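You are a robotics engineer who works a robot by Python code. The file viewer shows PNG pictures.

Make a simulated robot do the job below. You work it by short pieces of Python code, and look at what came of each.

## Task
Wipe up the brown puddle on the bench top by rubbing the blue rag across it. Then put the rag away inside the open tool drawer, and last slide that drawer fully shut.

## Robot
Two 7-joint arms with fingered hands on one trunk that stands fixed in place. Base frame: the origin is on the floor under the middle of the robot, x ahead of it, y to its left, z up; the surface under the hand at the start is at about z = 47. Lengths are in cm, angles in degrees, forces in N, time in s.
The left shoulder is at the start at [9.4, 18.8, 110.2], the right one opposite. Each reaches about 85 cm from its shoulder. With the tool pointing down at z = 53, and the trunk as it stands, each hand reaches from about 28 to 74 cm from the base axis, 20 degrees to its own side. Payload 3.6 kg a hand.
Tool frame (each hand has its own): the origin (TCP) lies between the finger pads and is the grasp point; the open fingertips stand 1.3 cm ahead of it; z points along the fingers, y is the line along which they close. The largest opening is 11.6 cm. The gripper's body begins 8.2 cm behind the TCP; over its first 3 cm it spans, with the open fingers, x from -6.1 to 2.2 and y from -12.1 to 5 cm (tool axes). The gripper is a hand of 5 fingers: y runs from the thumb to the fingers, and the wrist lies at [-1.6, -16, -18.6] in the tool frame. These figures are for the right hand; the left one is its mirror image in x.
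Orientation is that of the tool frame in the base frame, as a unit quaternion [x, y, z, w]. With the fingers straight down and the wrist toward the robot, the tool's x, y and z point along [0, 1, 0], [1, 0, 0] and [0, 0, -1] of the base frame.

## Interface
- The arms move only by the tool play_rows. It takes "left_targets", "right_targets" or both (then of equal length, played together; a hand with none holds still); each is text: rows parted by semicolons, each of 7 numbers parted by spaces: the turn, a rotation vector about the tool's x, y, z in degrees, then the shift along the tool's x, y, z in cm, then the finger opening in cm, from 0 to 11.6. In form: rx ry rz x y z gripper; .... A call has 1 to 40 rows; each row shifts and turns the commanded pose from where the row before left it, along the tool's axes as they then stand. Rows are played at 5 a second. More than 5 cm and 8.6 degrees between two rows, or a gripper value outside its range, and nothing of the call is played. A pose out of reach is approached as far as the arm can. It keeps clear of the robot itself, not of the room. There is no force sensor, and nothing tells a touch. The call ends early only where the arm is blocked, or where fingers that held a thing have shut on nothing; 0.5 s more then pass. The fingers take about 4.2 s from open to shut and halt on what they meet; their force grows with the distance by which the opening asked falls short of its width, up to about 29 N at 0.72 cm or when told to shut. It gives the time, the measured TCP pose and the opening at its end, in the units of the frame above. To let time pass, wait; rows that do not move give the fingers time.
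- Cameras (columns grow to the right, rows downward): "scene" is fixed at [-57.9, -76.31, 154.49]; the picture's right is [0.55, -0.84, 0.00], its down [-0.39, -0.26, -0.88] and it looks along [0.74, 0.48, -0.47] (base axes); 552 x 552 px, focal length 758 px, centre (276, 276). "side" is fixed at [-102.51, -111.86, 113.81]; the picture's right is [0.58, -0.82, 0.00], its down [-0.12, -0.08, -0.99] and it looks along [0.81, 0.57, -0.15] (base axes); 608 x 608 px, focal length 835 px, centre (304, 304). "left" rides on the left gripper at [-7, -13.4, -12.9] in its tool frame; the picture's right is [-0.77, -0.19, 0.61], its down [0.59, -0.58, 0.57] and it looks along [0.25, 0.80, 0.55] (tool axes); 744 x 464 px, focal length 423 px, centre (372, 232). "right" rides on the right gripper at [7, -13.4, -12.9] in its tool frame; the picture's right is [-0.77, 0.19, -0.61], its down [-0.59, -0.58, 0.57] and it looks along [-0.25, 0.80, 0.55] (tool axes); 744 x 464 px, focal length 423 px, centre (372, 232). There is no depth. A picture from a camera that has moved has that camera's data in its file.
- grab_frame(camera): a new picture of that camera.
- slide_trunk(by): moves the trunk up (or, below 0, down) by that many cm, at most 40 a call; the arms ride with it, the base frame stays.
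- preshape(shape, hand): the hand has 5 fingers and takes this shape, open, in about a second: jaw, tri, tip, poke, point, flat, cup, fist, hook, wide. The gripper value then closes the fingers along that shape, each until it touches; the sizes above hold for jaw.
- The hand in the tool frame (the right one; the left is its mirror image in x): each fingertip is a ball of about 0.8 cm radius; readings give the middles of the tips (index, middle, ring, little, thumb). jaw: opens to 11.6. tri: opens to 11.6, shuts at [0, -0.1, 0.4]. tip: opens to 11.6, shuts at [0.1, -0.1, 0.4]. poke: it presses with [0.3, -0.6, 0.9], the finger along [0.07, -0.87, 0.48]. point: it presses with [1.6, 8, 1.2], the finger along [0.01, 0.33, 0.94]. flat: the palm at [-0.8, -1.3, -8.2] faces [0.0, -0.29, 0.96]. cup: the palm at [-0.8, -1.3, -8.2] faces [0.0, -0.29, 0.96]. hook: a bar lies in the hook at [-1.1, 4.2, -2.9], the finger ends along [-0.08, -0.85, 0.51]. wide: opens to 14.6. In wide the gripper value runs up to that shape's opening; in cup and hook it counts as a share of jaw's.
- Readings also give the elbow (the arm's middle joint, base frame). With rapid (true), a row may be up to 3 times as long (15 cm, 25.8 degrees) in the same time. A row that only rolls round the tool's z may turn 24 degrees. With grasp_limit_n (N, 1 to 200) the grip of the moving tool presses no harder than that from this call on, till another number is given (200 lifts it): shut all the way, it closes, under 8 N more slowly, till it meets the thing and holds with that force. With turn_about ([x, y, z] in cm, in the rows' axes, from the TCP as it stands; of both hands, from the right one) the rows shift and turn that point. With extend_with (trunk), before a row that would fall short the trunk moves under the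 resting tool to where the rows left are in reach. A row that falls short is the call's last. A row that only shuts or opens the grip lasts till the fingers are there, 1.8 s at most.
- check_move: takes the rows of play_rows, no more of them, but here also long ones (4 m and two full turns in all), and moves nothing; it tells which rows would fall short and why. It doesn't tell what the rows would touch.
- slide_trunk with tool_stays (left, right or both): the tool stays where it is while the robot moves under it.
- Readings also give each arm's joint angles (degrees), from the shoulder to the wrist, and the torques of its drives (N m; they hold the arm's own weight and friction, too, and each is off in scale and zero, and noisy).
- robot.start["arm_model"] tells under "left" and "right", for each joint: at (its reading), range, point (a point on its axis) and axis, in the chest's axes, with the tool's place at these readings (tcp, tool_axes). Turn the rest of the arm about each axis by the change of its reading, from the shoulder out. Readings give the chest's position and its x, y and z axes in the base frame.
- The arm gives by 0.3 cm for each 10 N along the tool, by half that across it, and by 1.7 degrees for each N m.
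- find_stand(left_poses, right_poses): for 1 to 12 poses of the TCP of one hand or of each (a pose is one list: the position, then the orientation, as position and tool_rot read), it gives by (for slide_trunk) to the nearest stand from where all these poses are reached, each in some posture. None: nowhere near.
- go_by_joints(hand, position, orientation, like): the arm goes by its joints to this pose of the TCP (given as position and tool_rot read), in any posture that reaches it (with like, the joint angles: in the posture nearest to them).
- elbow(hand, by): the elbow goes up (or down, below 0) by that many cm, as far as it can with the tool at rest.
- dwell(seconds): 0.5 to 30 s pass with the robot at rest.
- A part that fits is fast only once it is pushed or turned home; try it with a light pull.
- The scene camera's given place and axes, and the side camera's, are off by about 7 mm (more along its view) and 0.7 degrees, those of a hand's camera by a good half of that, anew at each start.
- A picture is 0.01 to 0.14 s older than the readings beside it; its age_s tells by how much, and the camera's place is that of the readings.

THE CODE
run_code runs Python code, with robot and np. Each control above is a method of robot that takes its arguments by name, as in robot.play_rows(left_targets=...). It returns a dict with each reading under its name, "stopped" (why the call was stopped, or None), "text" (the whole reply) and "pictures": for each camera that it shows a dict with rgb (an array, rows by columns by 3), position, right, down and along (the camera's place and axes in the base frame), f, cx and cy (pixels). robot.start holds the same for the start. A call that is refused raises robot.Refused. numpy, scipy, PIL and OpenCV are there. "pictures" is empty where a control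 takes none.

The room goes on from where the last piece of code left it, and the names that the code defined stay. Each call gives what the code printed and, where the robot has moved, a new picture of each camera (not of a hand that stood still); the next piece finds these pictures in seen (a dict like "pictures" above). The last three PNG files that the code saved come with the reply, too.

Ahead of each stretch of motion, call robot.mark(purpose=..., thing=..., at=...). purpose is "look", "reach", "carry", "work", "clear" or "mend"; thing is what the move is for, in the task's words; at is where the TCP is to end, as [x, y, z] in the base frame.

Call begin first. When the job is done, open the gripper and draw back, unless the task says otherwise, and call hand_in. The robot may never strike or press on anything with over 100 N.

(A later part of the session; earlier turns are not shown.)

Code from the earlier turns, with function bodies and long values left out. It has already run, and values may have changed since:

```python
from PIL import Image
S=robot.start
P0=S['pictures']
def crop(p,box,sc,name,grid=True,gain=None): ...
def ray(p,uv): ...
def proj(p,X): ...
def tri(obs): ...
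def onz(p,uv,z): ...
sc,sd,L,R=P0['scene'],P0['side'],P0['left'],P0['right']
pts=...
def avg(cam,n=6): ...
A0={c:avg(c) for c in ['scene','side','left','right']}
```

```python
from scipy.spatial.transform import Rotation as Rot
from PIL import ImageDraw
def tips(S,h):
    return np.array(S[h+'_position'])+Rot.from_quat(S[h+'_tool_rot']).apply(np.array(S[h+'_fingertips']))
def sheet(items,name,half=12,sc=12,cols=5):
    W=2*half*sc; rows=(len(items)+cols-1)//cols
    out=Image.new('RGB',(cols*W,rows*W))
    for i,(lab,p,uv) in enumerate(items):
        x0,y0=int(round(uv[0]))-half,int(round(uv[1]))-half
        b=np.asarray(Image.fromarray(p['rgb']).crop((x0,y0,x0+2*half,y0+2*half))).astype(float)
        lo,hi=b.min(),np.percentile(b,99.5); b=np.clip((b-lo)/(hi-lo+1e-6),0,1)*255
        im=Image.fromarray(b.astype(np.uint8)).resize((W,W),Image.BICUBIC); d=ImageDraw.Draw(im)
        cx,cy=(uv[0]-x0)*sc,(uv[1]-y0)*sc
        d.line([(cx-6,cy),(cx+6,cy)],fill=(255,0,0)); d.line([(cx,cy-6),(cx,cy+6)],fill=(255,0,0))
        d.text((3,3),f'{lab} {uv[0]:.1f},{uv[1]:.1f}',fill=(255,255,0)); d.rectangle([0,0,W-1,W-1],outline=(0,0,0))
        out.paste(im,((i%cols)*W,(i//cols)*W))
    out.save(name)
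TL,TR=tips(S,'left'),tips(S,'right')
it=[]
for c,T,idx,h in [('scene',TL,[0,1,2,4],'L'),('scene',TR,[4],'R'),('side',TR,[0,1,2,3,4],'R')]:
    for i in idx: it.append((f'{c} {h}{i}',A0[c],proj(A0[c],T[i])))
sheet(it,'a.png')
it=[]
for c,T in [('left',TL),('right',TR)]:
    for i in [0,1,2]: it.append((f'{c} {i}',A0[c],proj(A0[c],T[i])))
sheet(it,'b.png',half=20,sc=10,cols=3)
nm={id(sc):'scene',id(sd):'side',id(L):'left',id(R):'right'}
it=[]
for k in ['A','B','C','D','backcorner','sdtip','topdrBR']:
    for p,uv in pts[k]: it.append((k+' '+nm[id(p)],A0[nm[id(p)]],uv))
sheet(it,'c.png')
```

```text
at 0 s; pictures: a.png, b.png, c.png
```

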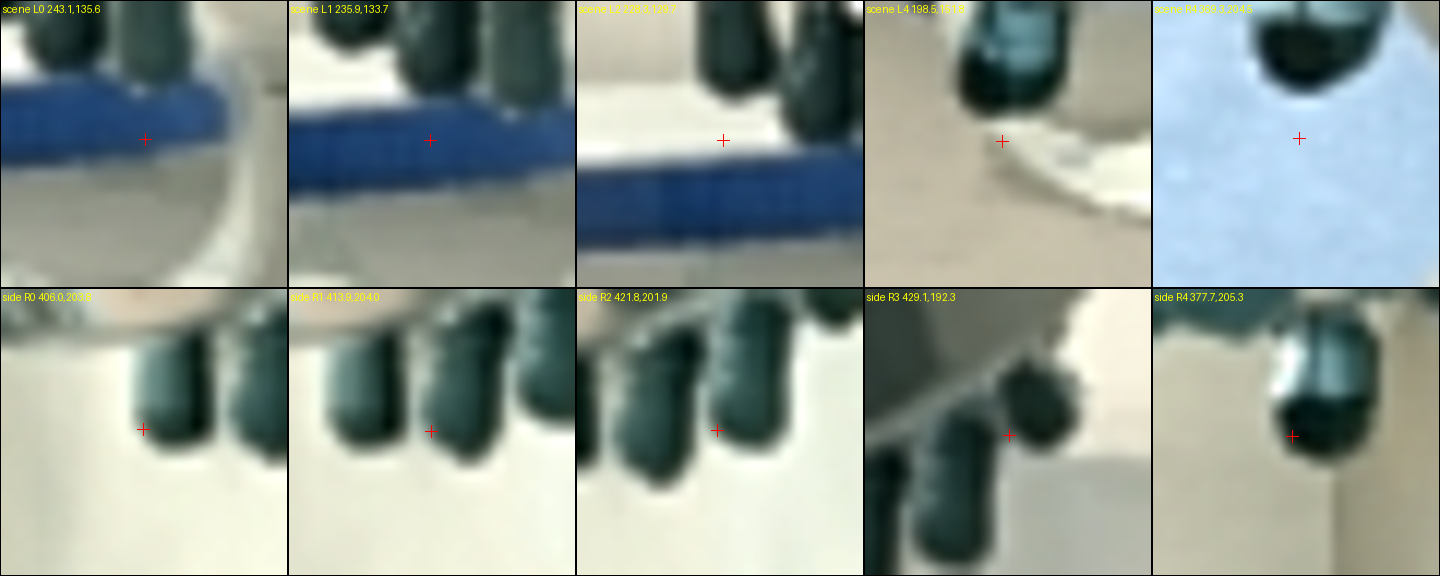

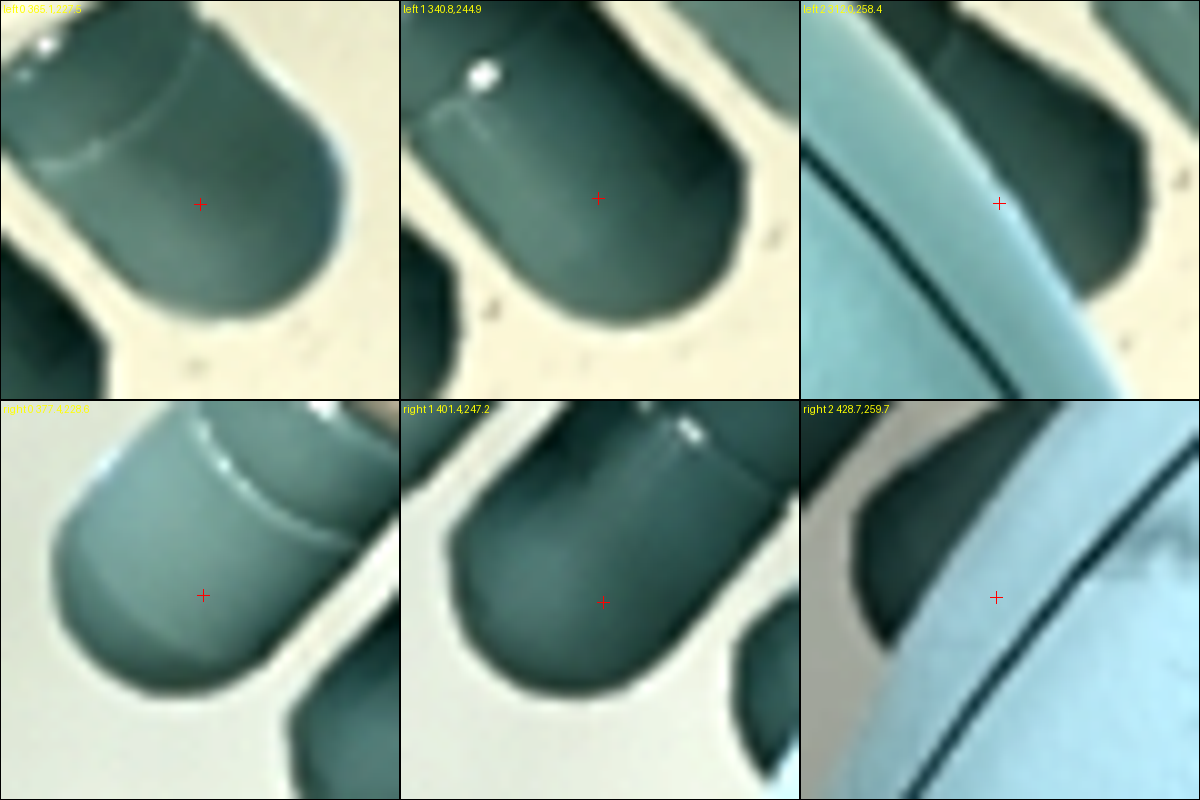

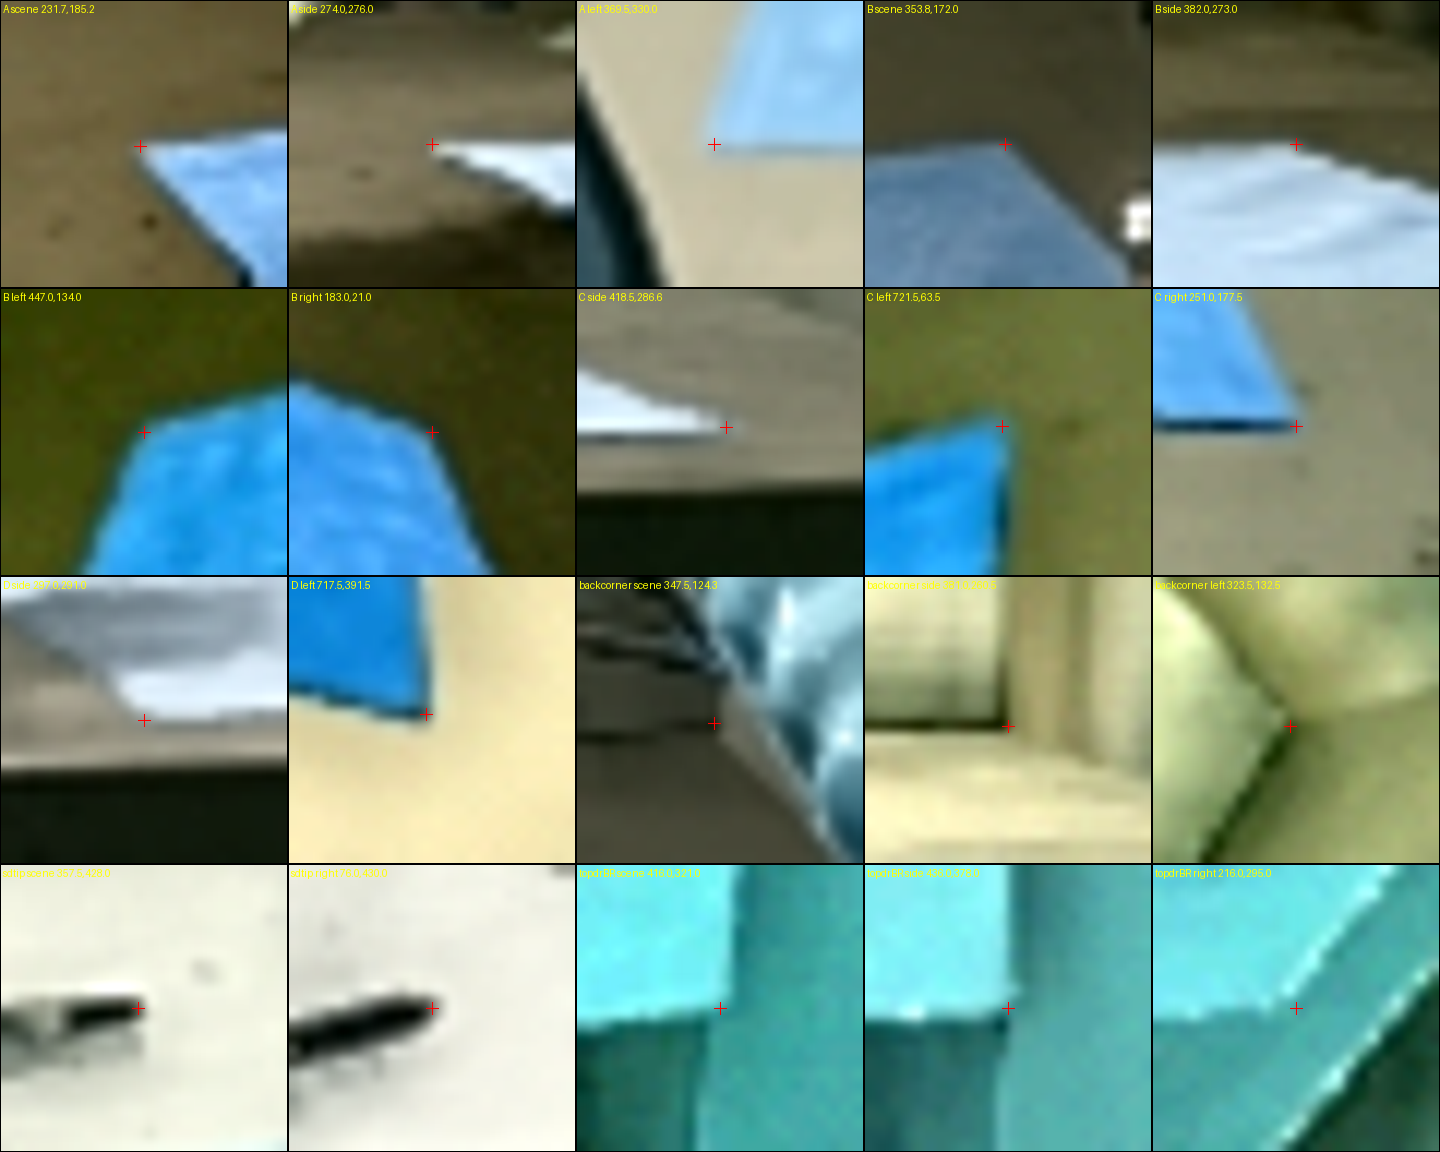

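```python
from scipy.optimize import least_squares
CAMS=['scene','side','left','right']
def corr(p,x):
    M=np.array([p['right'],p['down'],p['along']]).T
    M2=M@Rot.from_rotvec(np.radians(x[:3])).as_matrix()
    q=dict(p); q['right'],q['down'],q['along']=M2.T; q['position']=p['position']+M@x[3:6]; return q
known=[('scene',A0['scene'],TL[0],(243.9,128.2)),('scene',A0['scene'],TL[1],(236.4,126.8)),('scene',A0['scene'],TL[2],(229.3,123.1)),('scene',A0['scene'],TL[4],(199.2,145.6)),('scene',A0['scene'],TR[4],(370.3,196.3)),
('side',A0['side'],TR[0],(408.7,202.4)),('side',A0['side'],TR[1],(416.6,203.0)),('side',A0['side'],TR[2],(424.6,200.4)),('side',A0['side'],TR[3],(431.6,190.3)),('side',A0['side'],TR[4],(380.3,203.4)),
('left',A0['left'],TL[0],(367.1,226.7)),('left',A0['left'],TL[1],(343.0,245.1)),('right',A0['right'],TR[0],(374.7,226.3)),('right',A0['right'],TR[1],(398.4,244.2))]
def O(c,u,v,A=None): return (c,(A or A0)[c],(u,v))
free={'A':[O('scene',231.3,185.2),O('side',273,276),O('left',368.7,330.6)],
'B':[O('scene',353.8,171.8),O('side',381.5,273),O('left',446.8,133.5),O('right',183,21)],
'C':[O('side',419.5,286.8),O('left',722,62.5),O('right',251.3,177.3)],
'D':[O('side',297,291),O('left',717.7,391.5)],
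'back':[O('scene',347.7,124.5),O('side',381,260.7),O('left',323.5,132.3)],
'sdtip':[O('scene',357.8,428.2),O('right',76.6,430)],
'topBR':[O('scene',416.7,320.7),O('side',436.3,378.3),O('right',215,295)],
'topBL':[O('scene',195,348),O('side',234.5,387)],
'TL':[O('scene',219,469.5),O('side',252,437.8)],
'hL':[O('scene',303,490.5),O('side',327.5,473)],
'hR':[O('scene',405.5,473.5),O('side',422,467)],
'labTL':[O('scene',236,499),O('side',265.7,472)],
'labBR':[O('scene',288,498.5),O('side',313,479.7)],
}
flat=['A','B','C','D']
def BA():
    names=list(free)
    X0=np.concatenate([np.zeros(24)]+[tri([(p,uv) for c,p,uv in free[k]])[0] for k in names]+[[88.]])
    def res(x):
        C={c:x[6*i:6*i+6] for i,c in enumerate(CAMS)}; r=[]
        for c in CAMS:
            s=1 if c in('scene','side') else .55
            r+=list(C[c]/(np.array([.45,.45,.45,.45,.45,.8])*s))
        for c,p,X,uv in known: r+=list((proj(corr(p,C[c]),X)-uv)/(0.7 if c in('scene','side') else 1.2))
        for j,k in enumerate(names):
            X=x[24+3*j:27+3*j]
            for c,p,uv in free[k]: r+=list((proj(corr(p,C[c]),X)-uv)/0.7)
            if k in flat: r.append((X[2]-x[-1])/0.06)
        return np.array(r)
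    s=least_squares(res,X0,loss='soft_l1'); x=s.x
    cov=np.linalg.inv(s.jac.T@s.jac)
    C={c:x[6*i:6*i+6] for i,c in enumerate(CAMS)}
    F={k:x[24+3*j:27+3*j] for j,k in enumerate(names)}
    print('cost',s.cost,'z',x[-1],'+-',cov[-1,-1]**.5)
    return C,F
CC,F=BA()
for c in CC: print(c,CC[c])
for k in F: print(k,F[k],[np.round(proj(corr(p,CC[c]),F[k])-uv,1).tolist() for c,p,uv in free[k]])
```

```text
cost 6.502244668328271 z 88.17746403132769 +- 0.16340618871353862
scene [-0.48 -0.12  0.39 -0.02  0.19 -0.37]
side [-0.09 -0.11  0.04 -0.17  0.    0.31]
left [-0.01  0.03  0.12 -0.12  0.01 -0.03]
right [ 0.3   0.02  0.04  0.14  0.27 -0.5 ]
A [74.1  23.32 88.18] [[-0.1, 0.1], [0.3, 0.2], [-0.1, 0.0]]
B [97.1   3.31 88.17] [[-0.0, -0.0], [0.1, 0.1], [0.2, -0.2], [-0.1, -0.3]]
C [ 76.48 -19.16  88.18] [[0.3, -0.0], [0.0, 0.1], [-0.0, -0.0]]
D [53.69  0.86 88.17] [[-0.1, -0.2], [0.0, -0.0]]
back [130.56  23.01  87.85] [[0.4, -0.1], [-0.4, 0.0], [0.0, 0.1]]
sdtip [ 57.32 -20.84  47.52] [[-0.1, 0.0], [0.0, 0.0]]
topBR [ 74.9  -24.9   66.75] [[-0.3, 0.2], [0.2, -0.1], [0.1, -0.1]]
topBL [40.76  9.14 66.72] [[-0.3, 0.0], [0.3, 0.0]]
TL [ 15.96 -15.79  65.63] [[0.1, -0.0], [-0.2, 0.0]]
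hL [ 26.36 -25.94  57.75] [[0.2, -0.0], [-0.3, 0.0]]
hR [ 39.98 -39.22  57.7 ] [[0.3, -0.0], [-0.3, 0.0]]
labTL [ 17.36 -17.96  58.95] [[-0.1, 0.0], [0.1, -0.0]]
labBR [ 24.19 -24.13  56.68] [[-0.1, 0.0], [0.1, -0.0]]
at 0 s; pictures: none, as the robot has not moved
```

```python
U=np.array([1,-1,0])/2**.5; N=np.array([1,1,0])/2**.5; Z=np.array([0,0,1.])
def B(u,n,z): return u*U+n*N+z*Z
def toB(X): X=np.array(X); return np.array([X@U,X@N,X@Z]).T
def cam(p,c): return corr(p,CC[c])
def ori(yaw,pitch=0,roll=0):
    # yaw: heading of tool y; pitch>0: fingers tilt forward
    M=Rot.from_matrix(np.array([[0,1,0],[1,0,0],[0,0,-1.]]).T)
    return Rot.from_euler('z',yaw,degrees=True)*M*Rot.from_euler('x',-pitch,degrees=True)*Rot.from_euler('y',roll,degrees=True)
cmd={h:[np.array(S[h+'_position']),Rot.from_quat(S[h+'_tool_rot']),11.6] for h in('left','right')}
def rows_of(start,poses):
    p,r=start[0],start[1]; out=[]
    for q,s,g in poses:
        rv=np.degrees((r.inv()*s).as_rotvec()); d=r.inv().apply(q-p)
        out.append(' '.join(f'{v:.4f}' for v in [*rv,*d,g])); p,r=q,s
    return '; '.join(out)
def seg(a,b,n,ease=True):
    out=[]; rv=(a[1].inv()*b[1]).as_rotvec()
    for i in range(1,n+1):
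        t=i/n
        if ease: t=0.5*t+0.5*(3*t*t-2*t**3)
        out.append([a[0]+(b[0]-a[0])*t,a[1]*Rot.from_rotvec(rv*t),a[2]+(b[2]-a[2])*t])
    return out
sdc,scc=cam(A0['side'],'side'),cam(A0['scene'],'scene')
for n_,uv in {'pudL':(212.5,290),'pudR':(253.5,289),'pudF':(230,291.7),'pudB':(230,287),'edge1':(215,296.7),'edge2':(450,290.5),'box':(227.5,279.7),'red':(39,296),'red2':(62,296),'yel':(10,290),'rod':(60,277)}.items():
    print(n_,toB(onz(sdc,uv,88.0)))
Rc=cam(A0['right'],'right')
for n_,uv in {'e1':(0,200),'e2':(315.5,216.5),'e3':(220,0)}.items(): print(n_,toB(onz(Rc,uv,88)))
for n_,uv in {'hamEnd':(236,405),'hamHead':(363,389),'sdEnd':(265,436),'sdtip':(357.8,428.2),'tape':(408,430)}.items(): print(n_,toB(onz(scc,uv,48.5)))
for k in F: print(k,toB(F[k]))
plan=[[B(51.8,54.7,98),ori(45),11.6],[B(51.8,54.7,89.2),ori(45),11.6],[B(14,46,89.2),ori(45),11.6],[B(30,44,110),ori(45),11.6],[B(44,18,108),ori(30),11.6],[B(44,18,60),ori(30),11.6]]
r=robot.check_move(right_targets=rows_of(cmd['right'],plan)); print(r)
for tgt,yaw in [((42,38,112),0),((38,36,112),0),((36,42,112),10)]:
    r=robot.check_move(left_targets=rows_of(cmd['left'],[[np.array(tgt,float),ori(yaw),11.6]])); print(r['text'])
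```

```text
pudL [18.22 44.87 88.  ]
pudR [27.95 44.97 88.  ]
pudF [22.04 41.12 88.  ]
pudB [22.75 49.7  88.  ]
edge1 [18.06 33.34 88.  ]
edge2 [72.97 34.14 88.  ]
box [23.34 64.73 88.  ]
red [-20.7   41.42  88.  ]
red2 [-15.62  40.51  88.  ]
yel [-28.91  53.32  88.  ]
rod [-20.34  78.79  88.  ]
e1 [43.63 35.04 88.  ]
e2 [75.54 34.97 88.  ]
e3 [75.8 82.9 88. ]
hamEnd [30.8  37.95 48.5 ]
hamHead [60.11 37.53 48.5 ]
sdEnd [35.12 26.41 48.5 ]
sdtip [54.9  24.68 48.5 ]
tape [65.12 21.87 48.5 ]
A [35.91 68.89 88.18]
B [66.32 71.   88.17]
C [67.63 40.53 88.18]
D [37.36 38.57 88.17]
back [ 76.05 108.59  87.85]
sdtip [55.27 25.8  47.52]
topBR [70.57 35.36 66.75]
topBL [22.36 35.29 66.72]
TL [22.45  0.12 65.63]
hL [36.98  0.29 57.75]
hR [56.    0.54 57.7 ]
labTL [24.97 -0.42 58.95]
labBR [34.17  0.04 56.68]
{'stopped': None, 'text': 'right hand would fall short: row 4, 5 (row 4: the arm would meet the other arm; short by 13.0 cm and 0.0 degrees; another posture of the arm reaches the last pose; with extend_with the robot looks for a place from which the rows are in reach)\nright fingertips at the last pose, as now bent (base frame): [[49.0, -14.3, 59.5], [50.0, -15.9, 59.5], [50.9, -17.5, 60.0], [51.7, -18.9, 62.0], [37.9, -21.7, 59.6]]', 'right hand would fall short': 'row 4, 5 (row 4: the arm would meet the other arm; short by 13.0 cm and 0.0 degrees; another posture of the arm reaches the last pose; with extend_with the robot looks for a place from which the rows are in reach)', 'right fingertips at the last pose, as now bent (base frame)': [[49.0, -14.3, 59.5], [50.0, -15.9, 59.5], [50.9, -17.5, 60.0], [51.7, -18.9, 62.0], [37.9, -21.7, 59.6]], 'pictures': {}}
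every row is in reach
left fingertips at the last pose, as now bent (base frame): [[48.6, 37.0, 111.4], [48.6, 38.9, 111.4], [48.6, 40.7, 111.9], [48.6, 42.3, 113.9], [35.3, 37.9, 111.5]]
every row is in reach
left fingertips at the last pose, as now bent (base frame): [[44.6, 35.0, 111.4], [44.6, 36.9, 111.4], [44.6, 38.7, 111.9], [44.6, 40.3, 113.9], [31.3, 35.9, 111.5]]
every row is in reach
left fingertips at the last pose, as now bent (base frame): [[42.7, 42.2, 111.4], [42.3, 44.0, 111.4], [42.0, 45.8, 111.9], [41.8, 47.4, 113.9], [29.4, 40.7, 111.5]]
at 0 s; pictures: scene, side
```

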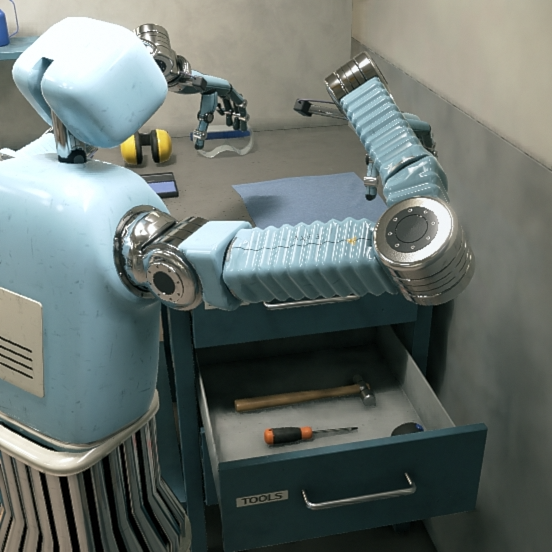

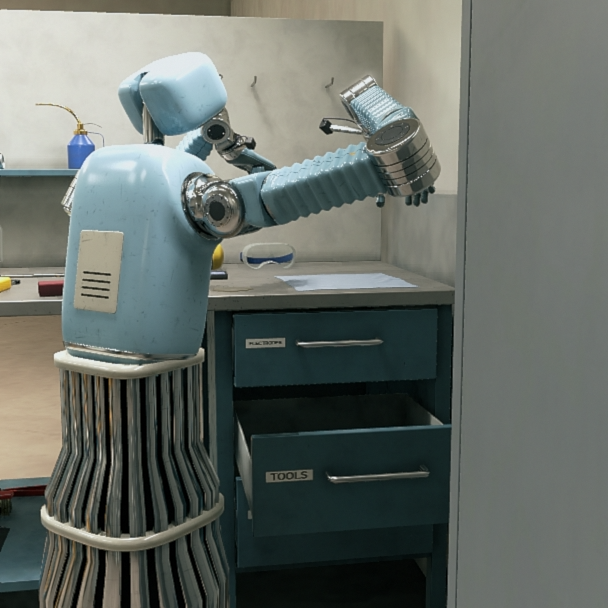

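```python
AM=S['arm_model']
def fk(h,q,st):
    m=AM[h]; Rm=np.eye(3); t=np.zeros(3); P=[]
    for i in range(7):
        pt=np.array(m['point'][i]); ax=np.array(m['axis'][i]); ax=ax/np.linalg.norm(ax)
        P.append(Rm@pt+t)
        Ri=Rot.from_rotvec(ax*np.radians(q[i]-m['at'][i])).as_matrix()
        t=t+Rm@(pt-Ri@pt); Rm=Rm@Ri
    C=np.array(st['chest axes']).T; c=np.array(st['chest position'])
    return C@(Rm@np.array(m['tcp'])+t)+c,Rot.from_matrix(C@Rm@np.array(m['tool_axes']).T),(C@np.array(P).T).T+c
def ik(h,pose,q0,st,w=0.02):
    rg=np.array(AM[h]['range']); q0=np.clip(q0,rg[:,0]+.01,rg[:,1]-.01)
    def res(q):
        p,r,_=fk(h,q,st); return np.concatenate([p-pose[0],np.degrees((pose[1].inv()*r).as_rotvec())*.5,w*(q-q0)])
    s=least_squares(res,q0,bounds=(rg[:,0],rg[:,1])); return s.x,np.linalg.norm(s.fun[:6])
def follow(h,poses,st,every=3):
    q=np.array(st[h+'_joint angles'],float)
    for i,ps in enumerate(poses):
        q,e=ik(h,ps,q,st)
        if i%every==every-1 or i==len(poses)-1:
            P=fk(h,q,st)[2]; print(i,q.round(0),round(e,2),'elbowB',toB(P[3]).round(0),'wristB',toB(P[5]).round(0))
print(fk('left',S['left_joint angles'],S)[0],fk('right',S['right_joint angles'],S)[0])
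def handcam(h,pose):
    p0=P0[h]; r0=Rot.from_quat(S[h+'_tool_rot']); T=pose[1]*r0.inv(); q=dict(p0)
    for k in('right','down','along'): q[k]=T.apply(p0[k])
    q['position']=pose[0]+T.apply(p0['position']-np.array(S[h+'_position'])); return q
for tgt,yaw,pit in [((42,38,110),0,0),((38,40,110),0,0),((36,42,110),10,0),((36,46,110),15,0),((38,48,111),10,0),((34,46,112),10,10)]:
    ps=[np.array(tgt,float),ori(yaw,pit),11.6]; c=handcam('left',ps)
    print(tgt,yaw,'B',toB(ps[0]),'cam',toB(c['position']),[proj(c,B(u,n,88)).round().tolist() for u,n in[(23,46),(18,41),(5,46),(0,55),(52,55)]])
    follow('left',seg(cmd['left'],ps,10),S,5)
print('right')
poses=[];a=cmd['right']
for b in plan: poses+=seg(a,b,8);a=b
follow('right',poses,S,4)
```

```text
[ 56.24  11.83 107.53] [ 47.   -28.99 109.51]
(42, 38, 110) 0 B [  2.83  56.57 110.  ] cam [ -1.53  42.14 122.78] [[756.0, 226.0], [860.0, 291.0], [737.0, 479.0], [561.0, 500.0], [668.0, 25.0]]
4 [  57.   64.    8.  130.   66. -115.   46.] 0.02 elbowB [-11.  50. 105.] wristB [  5.  42. 127.]
9 [  31.   70.   45.  124.   77. -115.   25.] 0.01 elbowB [-21.  47. 102.] wristB [-10.  46. 129.]
(38, 40, 110) 0 B [ -1.41  55.15 110.  ] cam [ -5.77  40.72 122.78] [[736.0, 184.0], [826.0, 234.0], [713.0, 401.0], [556.0, 431.0], [659.0, 7.0]]
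4 [  54.   67.   13.  132.   70. -115.   46.] 0.03 elbowB [-13.  50. 105.] wristB [  3.  41. 127.]
9 [  21.   71.   58.  125.   84. -115.   23.] 0.01 elbowB [-25.  45. 102.] wristB [-14.  45. 129.]
(36, 42, 110) 10 B [ -4.24  55.15 110.  ] cam [ -6.03  40.18 122.78] [[818.0, 169.0], [913.0, 234.0], [745.0, 390.0], [574.0, 399.0], [768.0, -40.0]]
4 [  53.   71.   13.  134.   71. -115.   52.] 0.04 elbowB [-15.  50. 106.] wristB [  2.  40. 127.]
9 [  12.   74.   65.  128.   82. -115.   29.] 0.01 elbowB [-28.  43. 103.] wristB [-15.  43. 129.]
(36, 46, 110) 15 B [ -7.07  57.98 110.  ] cam [ -7.55  42.91 122.78] [[944.0, 151.0], [1068.0, 227.0], [841.0, 392.0], [635.0, 388.0], [887.0, -87.0]]
4 [  49.   72.   16.  133.   70. -115.   51.] 0.04 elbowB [-16.  49. 106.] wristB [  1.  41. 127.]
9 [   9.   73.   67.  124.   76. -115.   25.] 0.01 elbowB [-28.  42. 102.] wristB [-16.  45. 129.]
(38, 48, 111) 10 B [ -7.07  60.81 111.  ] cam [ -8.86  45.84 123.78] [[951.0, 148.0], [1090.0, 216.0], [894.0, 395.0], [675.0, 403.0], [852.0, -70.0]]
4 [  49.   70.   18.  130.   68. -115.   44.] 0.03 elbowB [-16.  49. 105.] wristB [  1.  43. 128.]
9 [  16.   73.   63.  115.   74. -115.   15.] 0.01 elbowB [-26.  44. 102.] wristB [-18.  49. 130.]
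(34, 46, 112) 10 B [ -8.49  56.57 112.  ] cam [-11.43  39.95 122.28] [[927.0, 181.0], [1055.0, 240.0], [867.0, 406.0], [661.0, 417.0], [842.0, -4.0]]
4 [  46.   70.   23.  137.   69. -115.   48.] 0.04 elbowB [-17.  49. 104.] wristB [ -1.  40. 127.]
9 [  12.   67.   77.  127.   79. -115.   18.] 0.01 elbowB [-27.  42.  99.] wristB [-21.  42. 128.]
right
3 [-32. 147.  45. 101. 106. -25.  32.] 0.09 elbowB [ 42.  -9. 130.] wristB [ 48.  18. 122.]
7 [-66. 147.  78.  93. 106. -18.   4.] 15.21 elbowB [ 47.  -7. 121.] wristB [ 50.  22. 116.]
11 [-66. 147.  74.  95. 103. -14.   7.] 16.16 elbowB [ 47.  -7. 121.] wristB [ 50.  21. 113.]
15 [-66. 147.  69.  97.  97. -10.  13.] 17.47 elbowB [ 47.  -7. 121.] wristB [ 50.  20. 111.]
19 [-66. 147.  75. 117.  54. -19.  62.] 14.78 elbowB [ 47.  -7. 121.] wristB [ 40.  19. 111.]
23 [-66. 147.  82. 137.  40. -30.  83.] 18.83 elbowB [ 47.  -6. 122.] wristB [ 30.  15. 111.]
27 [-62. 147.  90. 128.  65. -33.  63.] 11.55 elbowB [ 46.  -6. 123.] wristB [ 32.  18. 118.]
31 [-52. 147.  90. 113.  94. -38.  38.] 6.86 elbowB [ 44.  -7. 127.] wristB [ 35.  20. 127.]
35 [-49. 136.  89. 119.  96. -49.  38.] 0.01 elbowB [ 44. -13. 126.] wristB [ 37.  15. 128.]
39 [-50. 109.  88. 129. 102. -54.  26.] 0.01 elbowB [ 42. -26. 121.] wristB [ 41.   2. 127.]
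43 [-66. 121.  51. 136.  20. -25.  82.] 0.31 elbowB [ 45. -21. 120.] wristB [ 42.   2. 103.]
47 [-66. 147.  21. 122. -44. -31. 151.] 12.86 elbowB [ 47.  -8. 119.] wristB [44.  0. 92.]
at 0 s; pictures: none, as the robot has not moved
```

```python
for tgt,yaw,pit,rol in [((40,36,112),-15,0,0),((38,36,111),-15,0,0),((38,38,111),-20,0,0),((36,36,111),-10,0,0),((38,36,111),-10,0,10),((38,36,111),-10,0,-10),((38,36,111),0,0,15)]:
    ps=[np.array(tgt,float),ori(yaw,pit,rol),11.6]; c=handcam('left',ps)
    print(tgt,yaw,rol,'B',toB(ps[0]),'cam',toB(c['position']),[proj(c,B(u,n,88)).round().tolist() for u,n in[(23,46),(18,41),(5,46),(0,55),(52,55)]])
    follow('left',seg(cmd['left'],ps,10),S,10)
    r=robot.check_move(left_targets=rows_of(cmd['left'],[ps]*len(plan)),right_targets=rows_of(cmd['right'],plan)); print(r['text'].split('\n')[:-2])
```

```text
(40, 36, 112) -15 0 B [  2.83  53.74 112.  ] cam [ -5.12  40.93 124.78] [[639.0, 228.0], [720.0, 264.0], [674.0, 434.0], [543.0, 496.0], [541.0, 84.0]]
9 [  34.   72.   48.  120.   90. -115.   16.] 0.01 elbowB [-21.  47. 103.] wristB [-12.  47. 131.]
['every row is in reach']
(38, 36, 111) -15 0 B [  1.41  52.33 111.  ] cam [ -6.53  39.51 123.78] [[617.0, 214.0], [692.0, 246.0], [643.0, 408.0], [519.0, 470.0], [529.0, 78.0]]
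9 [  28.   71.   54.  123.   93. -115.   17.] 0.01 elbowB [-23.  46. 102.] wristB [-13.  46. 130.]
['every row is in reach']
(38, 38, 111) -20 0 B [ -0.    53.74 111.  ] cam [ -9.03  41.67 123.78] [[608.0, 200.0], [683.0, 223.0], [654.0, 379.0], [537.0, 453.0], [509.0, 82.0]]
9 [  27.   70.   56.  117.   94. -115.    8.] 0.01 elbowB [-23.  46. 102.] wristB [-15.  48. 130.]
['every row is in reach']
(36, 36, 111) -10 0 B [  0.    50.91 111.  ] cam [ -6.8   37.45 123.78] [[623.0, 205.0], [692.0, 241.0], [626.0, 394.0], [503.0, 444.0], [550.0, 62.0]]
9 [  23.   73.   60.  127.   94. -115.   23.] 0.01 elbowB [-25.  45. 103.] wristB [-14.  43. 130.]
['every row is in reach']
(38, 36, 111) -10 10 B [  1.41  52.33 111.  ] cam [ -4.17  37.14 122.35] [[671.0, 165.0], [759.0, 196.0], [698.0, 380.0], [564.0, 443.0], [570.0, 15.0]]
9 [  27.   75.   52.  130.   87. -115.   20.] 0.02 elbowB [-24.  46. 104.] wristB [-11.  42. 130.]
['every row is in reach']
(38, 36, 111) -10 -10 B [  1.41  52.33 111.  ] cam [ -6.72  40.78 124.82] [[607.0, 257.0], [673.0, 301.0], [601.0, 447.0], [471.0, 486.0], [544.0, 107.0]]
9 [  28.   69.   56.  121.   94. -115.   25.] 0.01 elbowB [-23.  46. 101.] wristB [-14.  47. 129.]
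['every row is in reach']
(38, 36, 111) 0 15 B [  1.41  52.33 111.  ] cam [ -0.78  35.73 121.5 ] [[744.0, 131.0], [847.0, 176.0], [736.0, 378.0], [584.0, 422.0], [648.0, -64.0]]
9 [  25.   81.   48.  136.   82. -115.   30.] 0.02 elbowB [-25.  46. 107.] wristB [ -8.  39. 129.]
['every row is in reach']
at 0 s; pictures: scene, side
```

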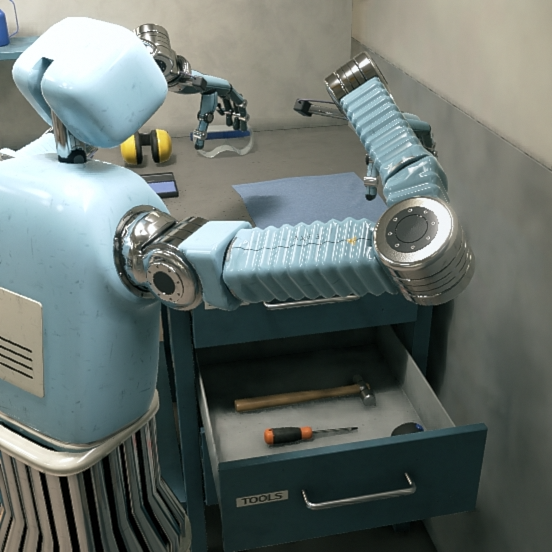

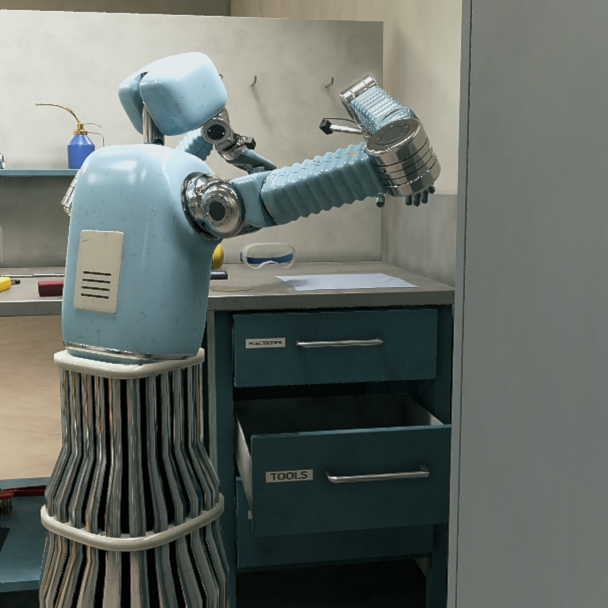

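```python
def bez(a,c,b,n,ease=0.6):
    out=[]; rv=(a[1].inv()*b[1]).as_rotvec()
    ts=np.linspace(0,1,200); Pp=np.array([(1-t)**2*a[0]+2*t*(1-t)*c+t*t*b[0] for t in ts]); s=np.r_[0,np.cumsum(np.linalg.norm(np.diff(Pp,axis=0),axis=1))]; s/=s[-1]
    for i in range(1,n+1):
        x=i/n; x=(1-ease)*x+ease*(3*x*x-2*x**3); t=np.interp(x,s,ts)
        out.append([(1-t)**2*a[0]+2*t*(1-t)*c+t*t*b[0],a[1]*Rot.from_rotvec(rv*x),a[2]+(b[2]-a[2])*x])
    return out
log=[]
def play(right=None,left=None,**kw):
    global last
    if right: kw['right_targets']=rows_of(cmd['right'],right)
    if left: kw['left_targets']=rows_of(cmd['left'],left)
    r=robot.play_rows(**kw); last=r; log.append(r)
    if right: cmd['right']=right[-1]
    if left: cmd['left']=left[-1]
    show(r); return r
def show(r,h='right'):
    p=np.array(r[h+'_position'])
    print('t',r['t'],'stopped',r['stopped'],'B',toB(p),'err',toB(p-cmd[h][0]),'rot',np.degrees((cmd[h][1].inv()*Rot.from_quat(r[h+'_tool_rot'])).as_rotvec()),'gap',r[h+'_finger_gap'])
    print('  q',r[h+'_joint angles'],'tau',r[h+'_joint torques'],'elbowB',toB(r[h+'_elbow']),'chest',r['chest position'])
    print('  tips',r[h+'_fingertips'],'tipz',tips(r,h)[:,2])
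    ex=[k for k in r if k not in S]
    if ex: print({k:r[k] for k in ex})
rp=bez(cmd['right'],B(52,52,106),[B(51.8,54.7,92.5),ori(45),11.6],16)
lp=seg(cmd['left'],[np.array([38,36,116.]),ori(-12),11.6],16)
ck=robot.check_move(left_targets=rows_of(cmd['left'],lp),right_targets=rows_of(cmd['right'],rp)); print(ck['text'])
if ck['text'].startswith('every'):
    robot.mark(purpose='reach',thing='blue rag',at=B(51.8,54.7,89.2).tolist())
    r=play(rp,lp); show(r,'left')
```

```text
every row is in reach
left fingertips at the last pose, as now bent (base frame): [[44.3, 33.7, 115.4], [44.6, 35.5, 115.4], [45.0, 37.3, 115.9], [45.4, 38.9, 117.9], [31.4, 37.3, 115.5]]
right fingertips at the last pose, as now bent (base frame): [[79.3, 7.4, 91.9], [80.6, 6.0, 91.9], [81.9, 4.8, 92.4], [83.1, 3.6, 94.4], [70.5, -2.7, 92.1]]
t 4.3 stopped None B [51.91 54.62 92.63] err [ 0.11 -0.08  0.13] rot [ 0.19  0.17 -0.18] gap 11.58
  q [84.0, 29.0, -40.8, 52.2, 73.7, -57.9, -14.8] tau [15.69, 7.02, 6.05, 3.4, 0.32, 1.35, 0.03] elbowB [ 44.93  11.78 105.57] chest [5.24, -0.04, 109.43]
  tips [[0.91, 6.6, 0.45], [-0.96, 6.59, 0.45], [-2.74, 6.65, 0.0], [-4.39, 6.6, -1.98], [-0.01, -6.71, 0.4]] tipz [92.16 92.15 92.6  94.57 92.25]
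{"left joints allow a turn about the tool's z of": [70.0, -110.0], "right joints allow a turn about the tool's z of": [80.0, -10.0]}
t 4.3 stopped None B [  1.44  52.28 115.82] err [ 0.02 -0.05 -0.18] rot [ 0.23 -0.11  0.02] gap 11.59
  q [17.2, 85.7, 58.2, 116.4, 99.6, -104.6, 20.4] tau [3.27, 11.42, 4.13, -2.71, -0.6, 1.15, 0.24] elbowB [-27.44  43.95 109.45] chest [5.24, -0.04, 109.43]
  tips [[-0.88, 6.64, 0.56], [0.95, 6.66, 0.5], [2.78, 6.58, -0.05], [4.43, 6.61, -1.99], [0.01, -6.72, 0.34]] tipz [115.23 115.29 115.84 117.77 115.51]
{"left joints allow a turn about the tool's z of": [70.0, -110.0], "right joints allow a turn about the tool's z of": [80.0, -10.0]}
at 4 s; pictures: scene, right, left, side
```

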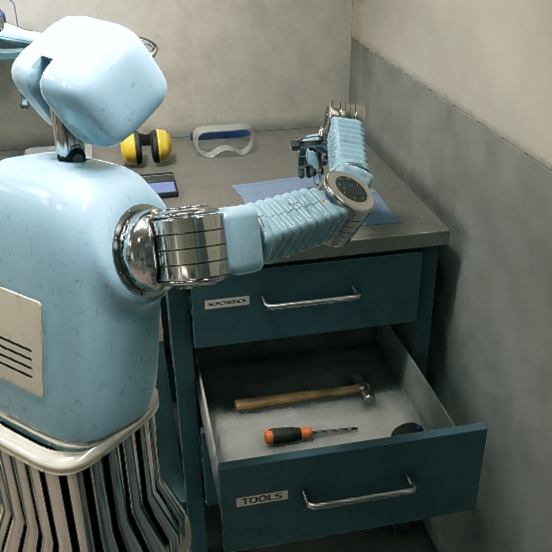

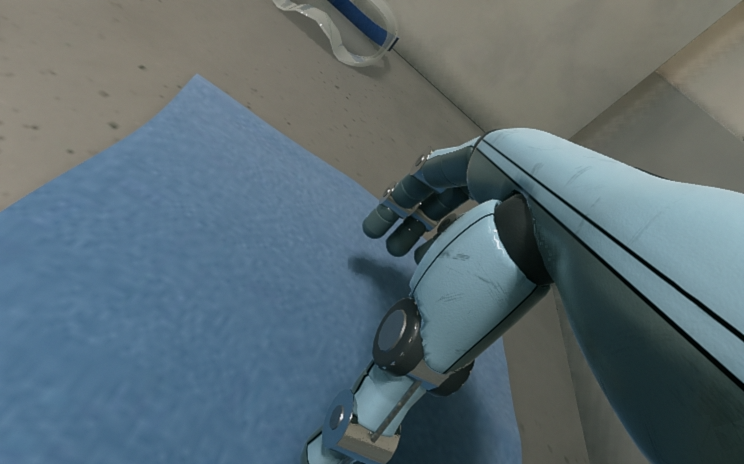

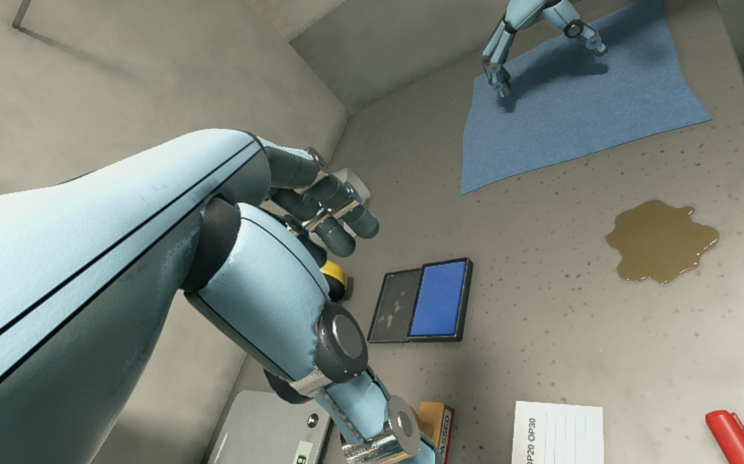

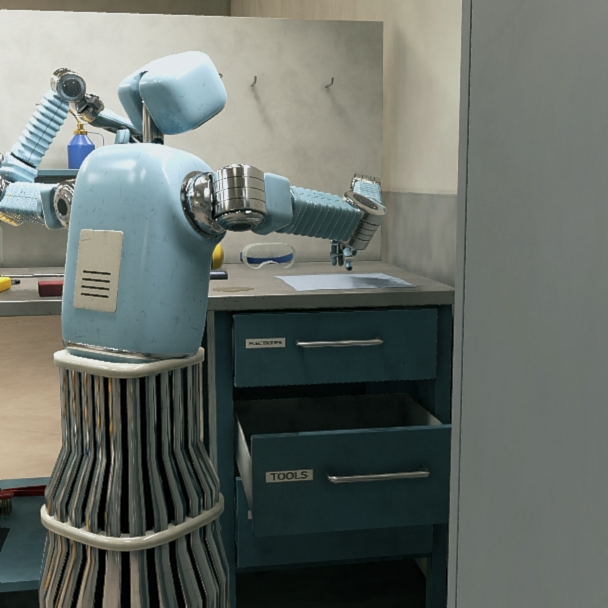

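```python
import cv2
A1={c:avg(c,4) for c in CAMS}; S1=last
def ortho(p,c,name=None,ur=(-10,76),nr=(28,80),z=88.0,sc=14):
    q=cam(p,c); us=np.arange(ur[0],ur[1],1/sc); ns=np.arange(nr[1],nr[0],-1/sc)
    uu,nn=np.meshgrid(us,ns); X=uu[...,None]*U+nn[...,None]*N+z*Z
    v=X-q['position']; d=v@q['along']; d=np.where(d<1,1e-3,d)
    mx=q['cx']+q['f']*(v@q['right'])/d-.5; my=q['cy']+q['f']*(v@q['down'])/d-.5
    a=cv2.remap(p['rgb'],np.clip(mx,-50,2000).astype(np.float32),np.clip(my,-50,2000).astype(np.float32),cv2.INTER_CUBIC)
    if name:
        im=Image.fromarray(a); dr=ImageDraw.Draw(im)
        for u in range(int(np.ceil(ur[0]/5))*5,ur[1],5):
            dr.text(((u-ur[0])*sc+2,2),str(u),fill=(255,255,0))
            for n in range(int(np.ceil(nr[0]/5))*5,nr[1],5):
                x,y=(u-ur[0])*sc,(nr[1]-n)*sc; dr.line([(x-3,y),(x+3,y)],fill=(255,255,0)); dr.line([(x,y-3),(x,y+3)],fill=(255,255,0))
        for n in range(int(np.ceil(nr[0]/5))*5,nr[1],5): dr.text((2,(nr[1]-n)*sc),str(n),fill=(255,255,0))
        im.save(name)
    return a
ortho(A1['left'],'left','a.png')
TR1=tips(S1,'right')
it=[]
for c,ks in [('left',['A','B','D','back']),('right',['A']),('scene',['C'])]:
    for k in ks: it.append((k+' '+c,A1[c],proj(cam(A1[c],c),F[k])))
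for c,idx in [('left',[0,4]),('side',[0,4])]:
    for i in idx: it.append((f'{c} R{i}',A1[c],proj(cam(A1[c],c),TR1[i])))
sheet(it,'b.png')
a=[ortho(p,c,None,(25,50),(50,80),sc=18) for p,c in[(A0['left'],'left'),(A1['left'],'left'),(A1['right'],'right')]]
Image.fromarray(np.hstack(a)).save('c.png')
```

```text
at 4 s; pictures: a.png, b.png, c.png
```

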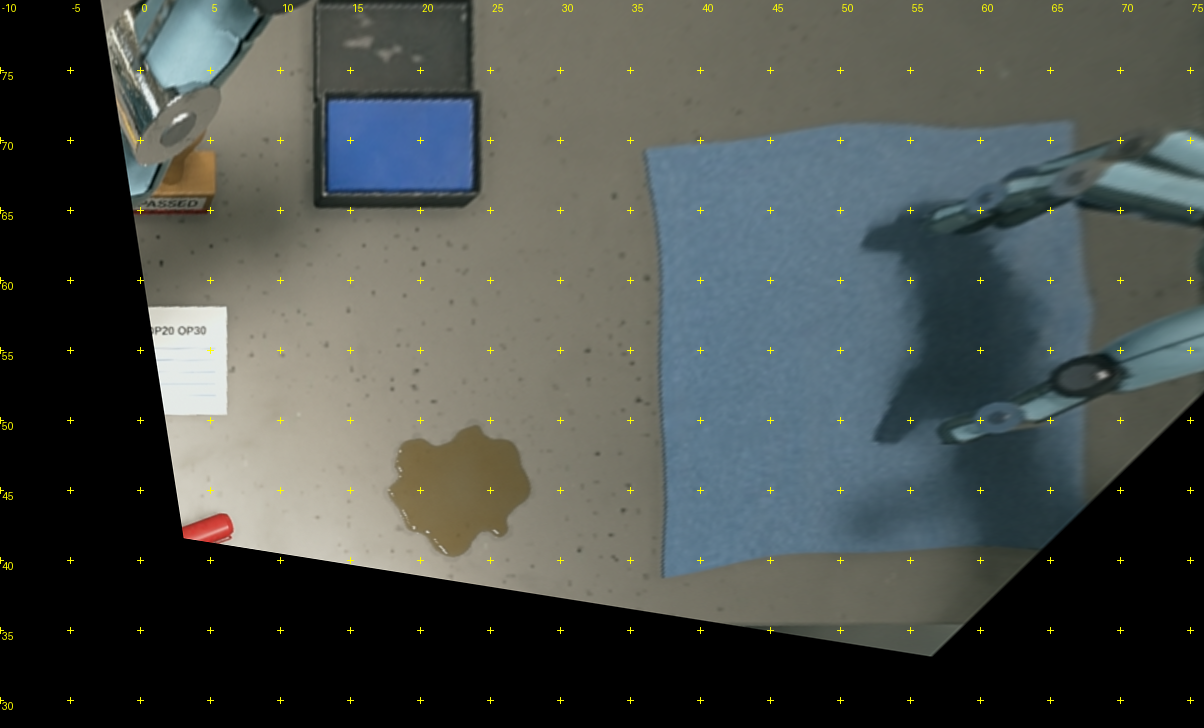

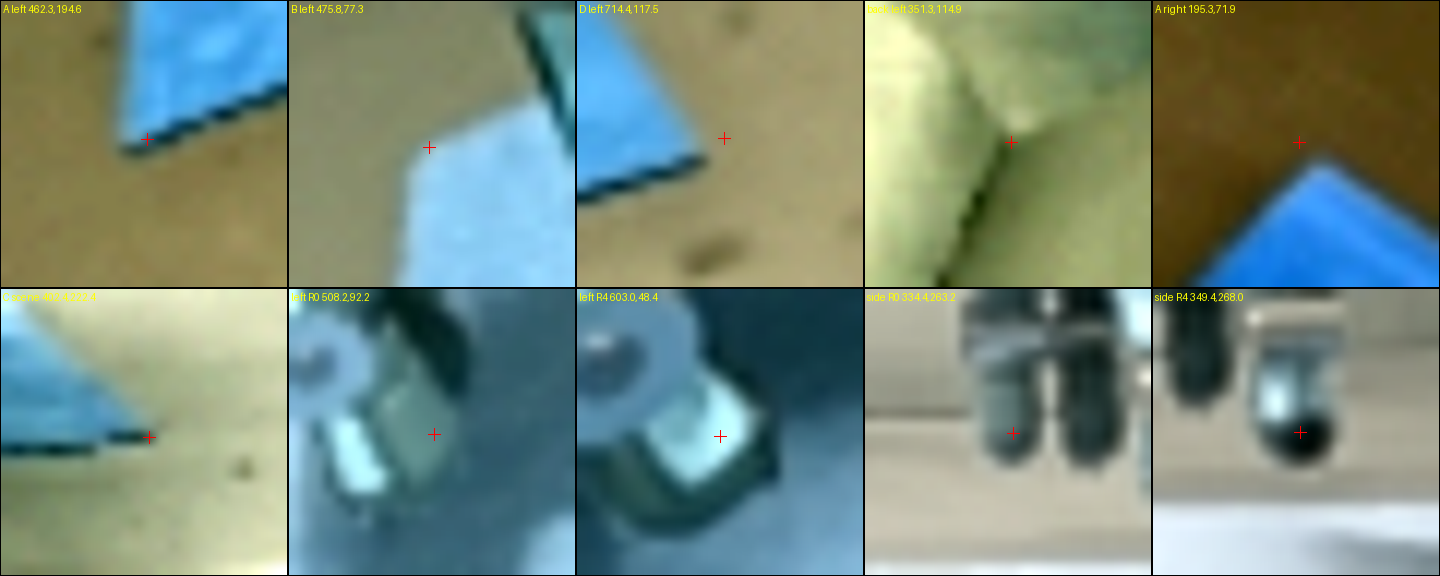

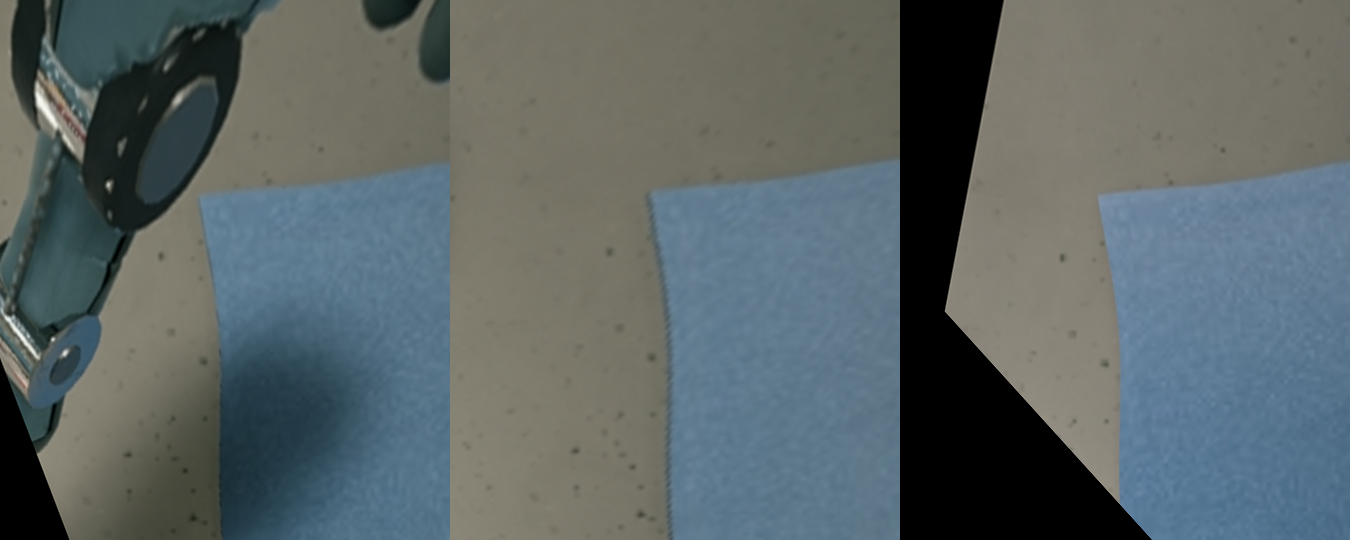

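```python
free['A']+=[O('left',460.0,195.4,A1),O('right',197.2,73.2,A1)]
free['B']+=[O('left',474.3,77.9,A1)]
free['D']+=[O('left',712.8,119.0,A1)]
free['back']+=[O('left',351.3,114.6,A1)]
free['C']+=[O('scene',402.6,222.2,A1)]
known+=[('side',A1['side'],TR1[0],(334.1,262.9)),('side',A1['side'],TR1[4],(348.8,267.3))]
# specks on the bench seen in three hand-camera views
def speck(p,c,X,h=4):
    uv=proj(cam(p,c),X); g=cv2.GaussianBlur(p['rgb'].astype(float).mean(2),(0,0),1.0)
    x0,y0=int(uv[0])-h,int(uv[1])-h; w=g[y0:y0+2*h+1,x0:x0+2*h+1]; j,i=np.unravel_index(w.argmin(),w.shape); x,y=x0+i,y0+j
    dx=.5*(g[y,x-1]-g[y,x+1])/(g[y,x-1]-2*g[y,x]+g[y,x+1]); dy=.5*(g[y-1,x]-g[y+1,x])/(g[y-1,x]-2*g[y,x]+g[y+1,x])
    return (c,p,(x+dx+.5,y+dy+.5))
for i,(px,py,views) in enumerate([(161,256,3),(203,361,3),(172,332,3),(128,454,2),(185,470,2),(193,517,2)]):
    X=B(25+px/18,80-py/18,88)
    free[f's{i}']=[speck(p,c,X) for p,c in[(A0['left'],'left'),(A1['left'],'left'),(A1['right'],'right')][:views]]
CC,F=BA()
for c in CC: print(c,CC[c])
for k in F: print(k,toB(F[k]),[np.round(proj(corr(p,CC[c]),F[k])-uv,1).tolist() for c,p,uv in free[k]])
plan=[[B(44.5,55,89.2),ori(45),11.6],[B(17,41,89.2),ori(45),11.6],[B(17,50,89.2),ori(45),11.6],[B(30,41,89.2),ori(45),11.6],[B(34,40,112),ori(45),11.6],[B(44,18,108),ori(30),11.6],[B(44,18,57),ori(30),11.6]]
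print(robot.check_move(right_targets=rows_of(cmd['right'],plan))['text'])
```

```text
cost 10.657351033416674 z 88.01464404976541 +- 0.10904959560657776
scene [-0.55 -0.04  0.42 -0.19  0.08 -0.66]
side [-0.14 -0.   -0.01 -0.51 -0.05 -0.02]
left [ 0.07  0.24  0.24 -0.23  0.04  0.03]
right [ 0.18 -0.01  0.06  0.16  0.21 -0.32]
A [36.06 69.2  87.99] [[0.1, 0.0], [0.5, 0.2], [-0.6, -0.4], [0.4, -0.1], [-0.2, -0.1]]
B [66.51 71.06 88.01] [[0.2, 0.1], [0.2, 0.3], [-0.1, -0.0], [-0.1, -0.5], [0.4, -0.1]]
C [67.74 40.47 88.06] [[0.4, 0.2], [-0.2, 0.1], [-0.0, 0.4], [-0.1, 0.5]]
D [37.36 38.62 88.  ] [[-0.2, 0.0], [0.0, 0.1], [-0.2, -0.4]]
back [ 76.13 108.18  87.83] [[0.5, -0.0], [-0.5, -0.2], [0.1, 0.1], [-0.1, 0.1]]
sdtip [55.37 25.83 47.26] [[-0.0, 0.0], [0.0, 0.0]]
topBR [70.69 35.36 66.61] [[-0.3, 0.2], [0.1, -0.0], [0.2, -0.0]]
topBL [22.37 35.39 66.53] [[-0.2, 0.0], [0.3, 0.0]]
TL [22.4   0.12 65.48] [[0.2, -0.0], [-0.2, -0.0]]
hL [36.97  0.23 57.61] [[0.3, -0.0], [-0.3, 0.0]]
hR [56.03  0.43 57.59] [[0.3, -0.0], [-0.3, 0.0]]
labTL [24.94 -0.45 58.8 ] [[-0.0, 0.0], [0.0, -0.0]]
labBR [34.16 -0.02 56.53] [[-0.1, 0.0], [0.1, -0.0]]
s0 [34.02 65.97 87.83] [[-0.1, 0.1], [0.2, -0.0], [0.1, -0.0]]
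s1 [36.41 60.08 87.78] [[-0.0, 0.2], [0.3, -0.0], [0.1, -0.1]]
s2 [34.61 61.78 87.78] [[-0.2, 0.0], [0.1, -0.1], [-0.0, 0.1]]
s3 [32.18 54.98 87.71] [[-0.0, -0.0], [0.1, 0.0]]
s4 [35.34 54.05 87.75] [[0.0, 0.0], [-0.0, -0.0]]
s5 [35.78 51.39 87.76] [[-0.0, -0.0], [0.1, 0.0]]
every row is in reach
right fingertips at the last pose, as now bent (base frame): [[49.0, -14.3, 56.5], [49.9, -15.9, 56.5], [50.8, -17.5, 57.0], [51.6, -18.9, 59.0], [37.9, -21.7, 56.6]]
at 4 s; pictures: scene, side
```

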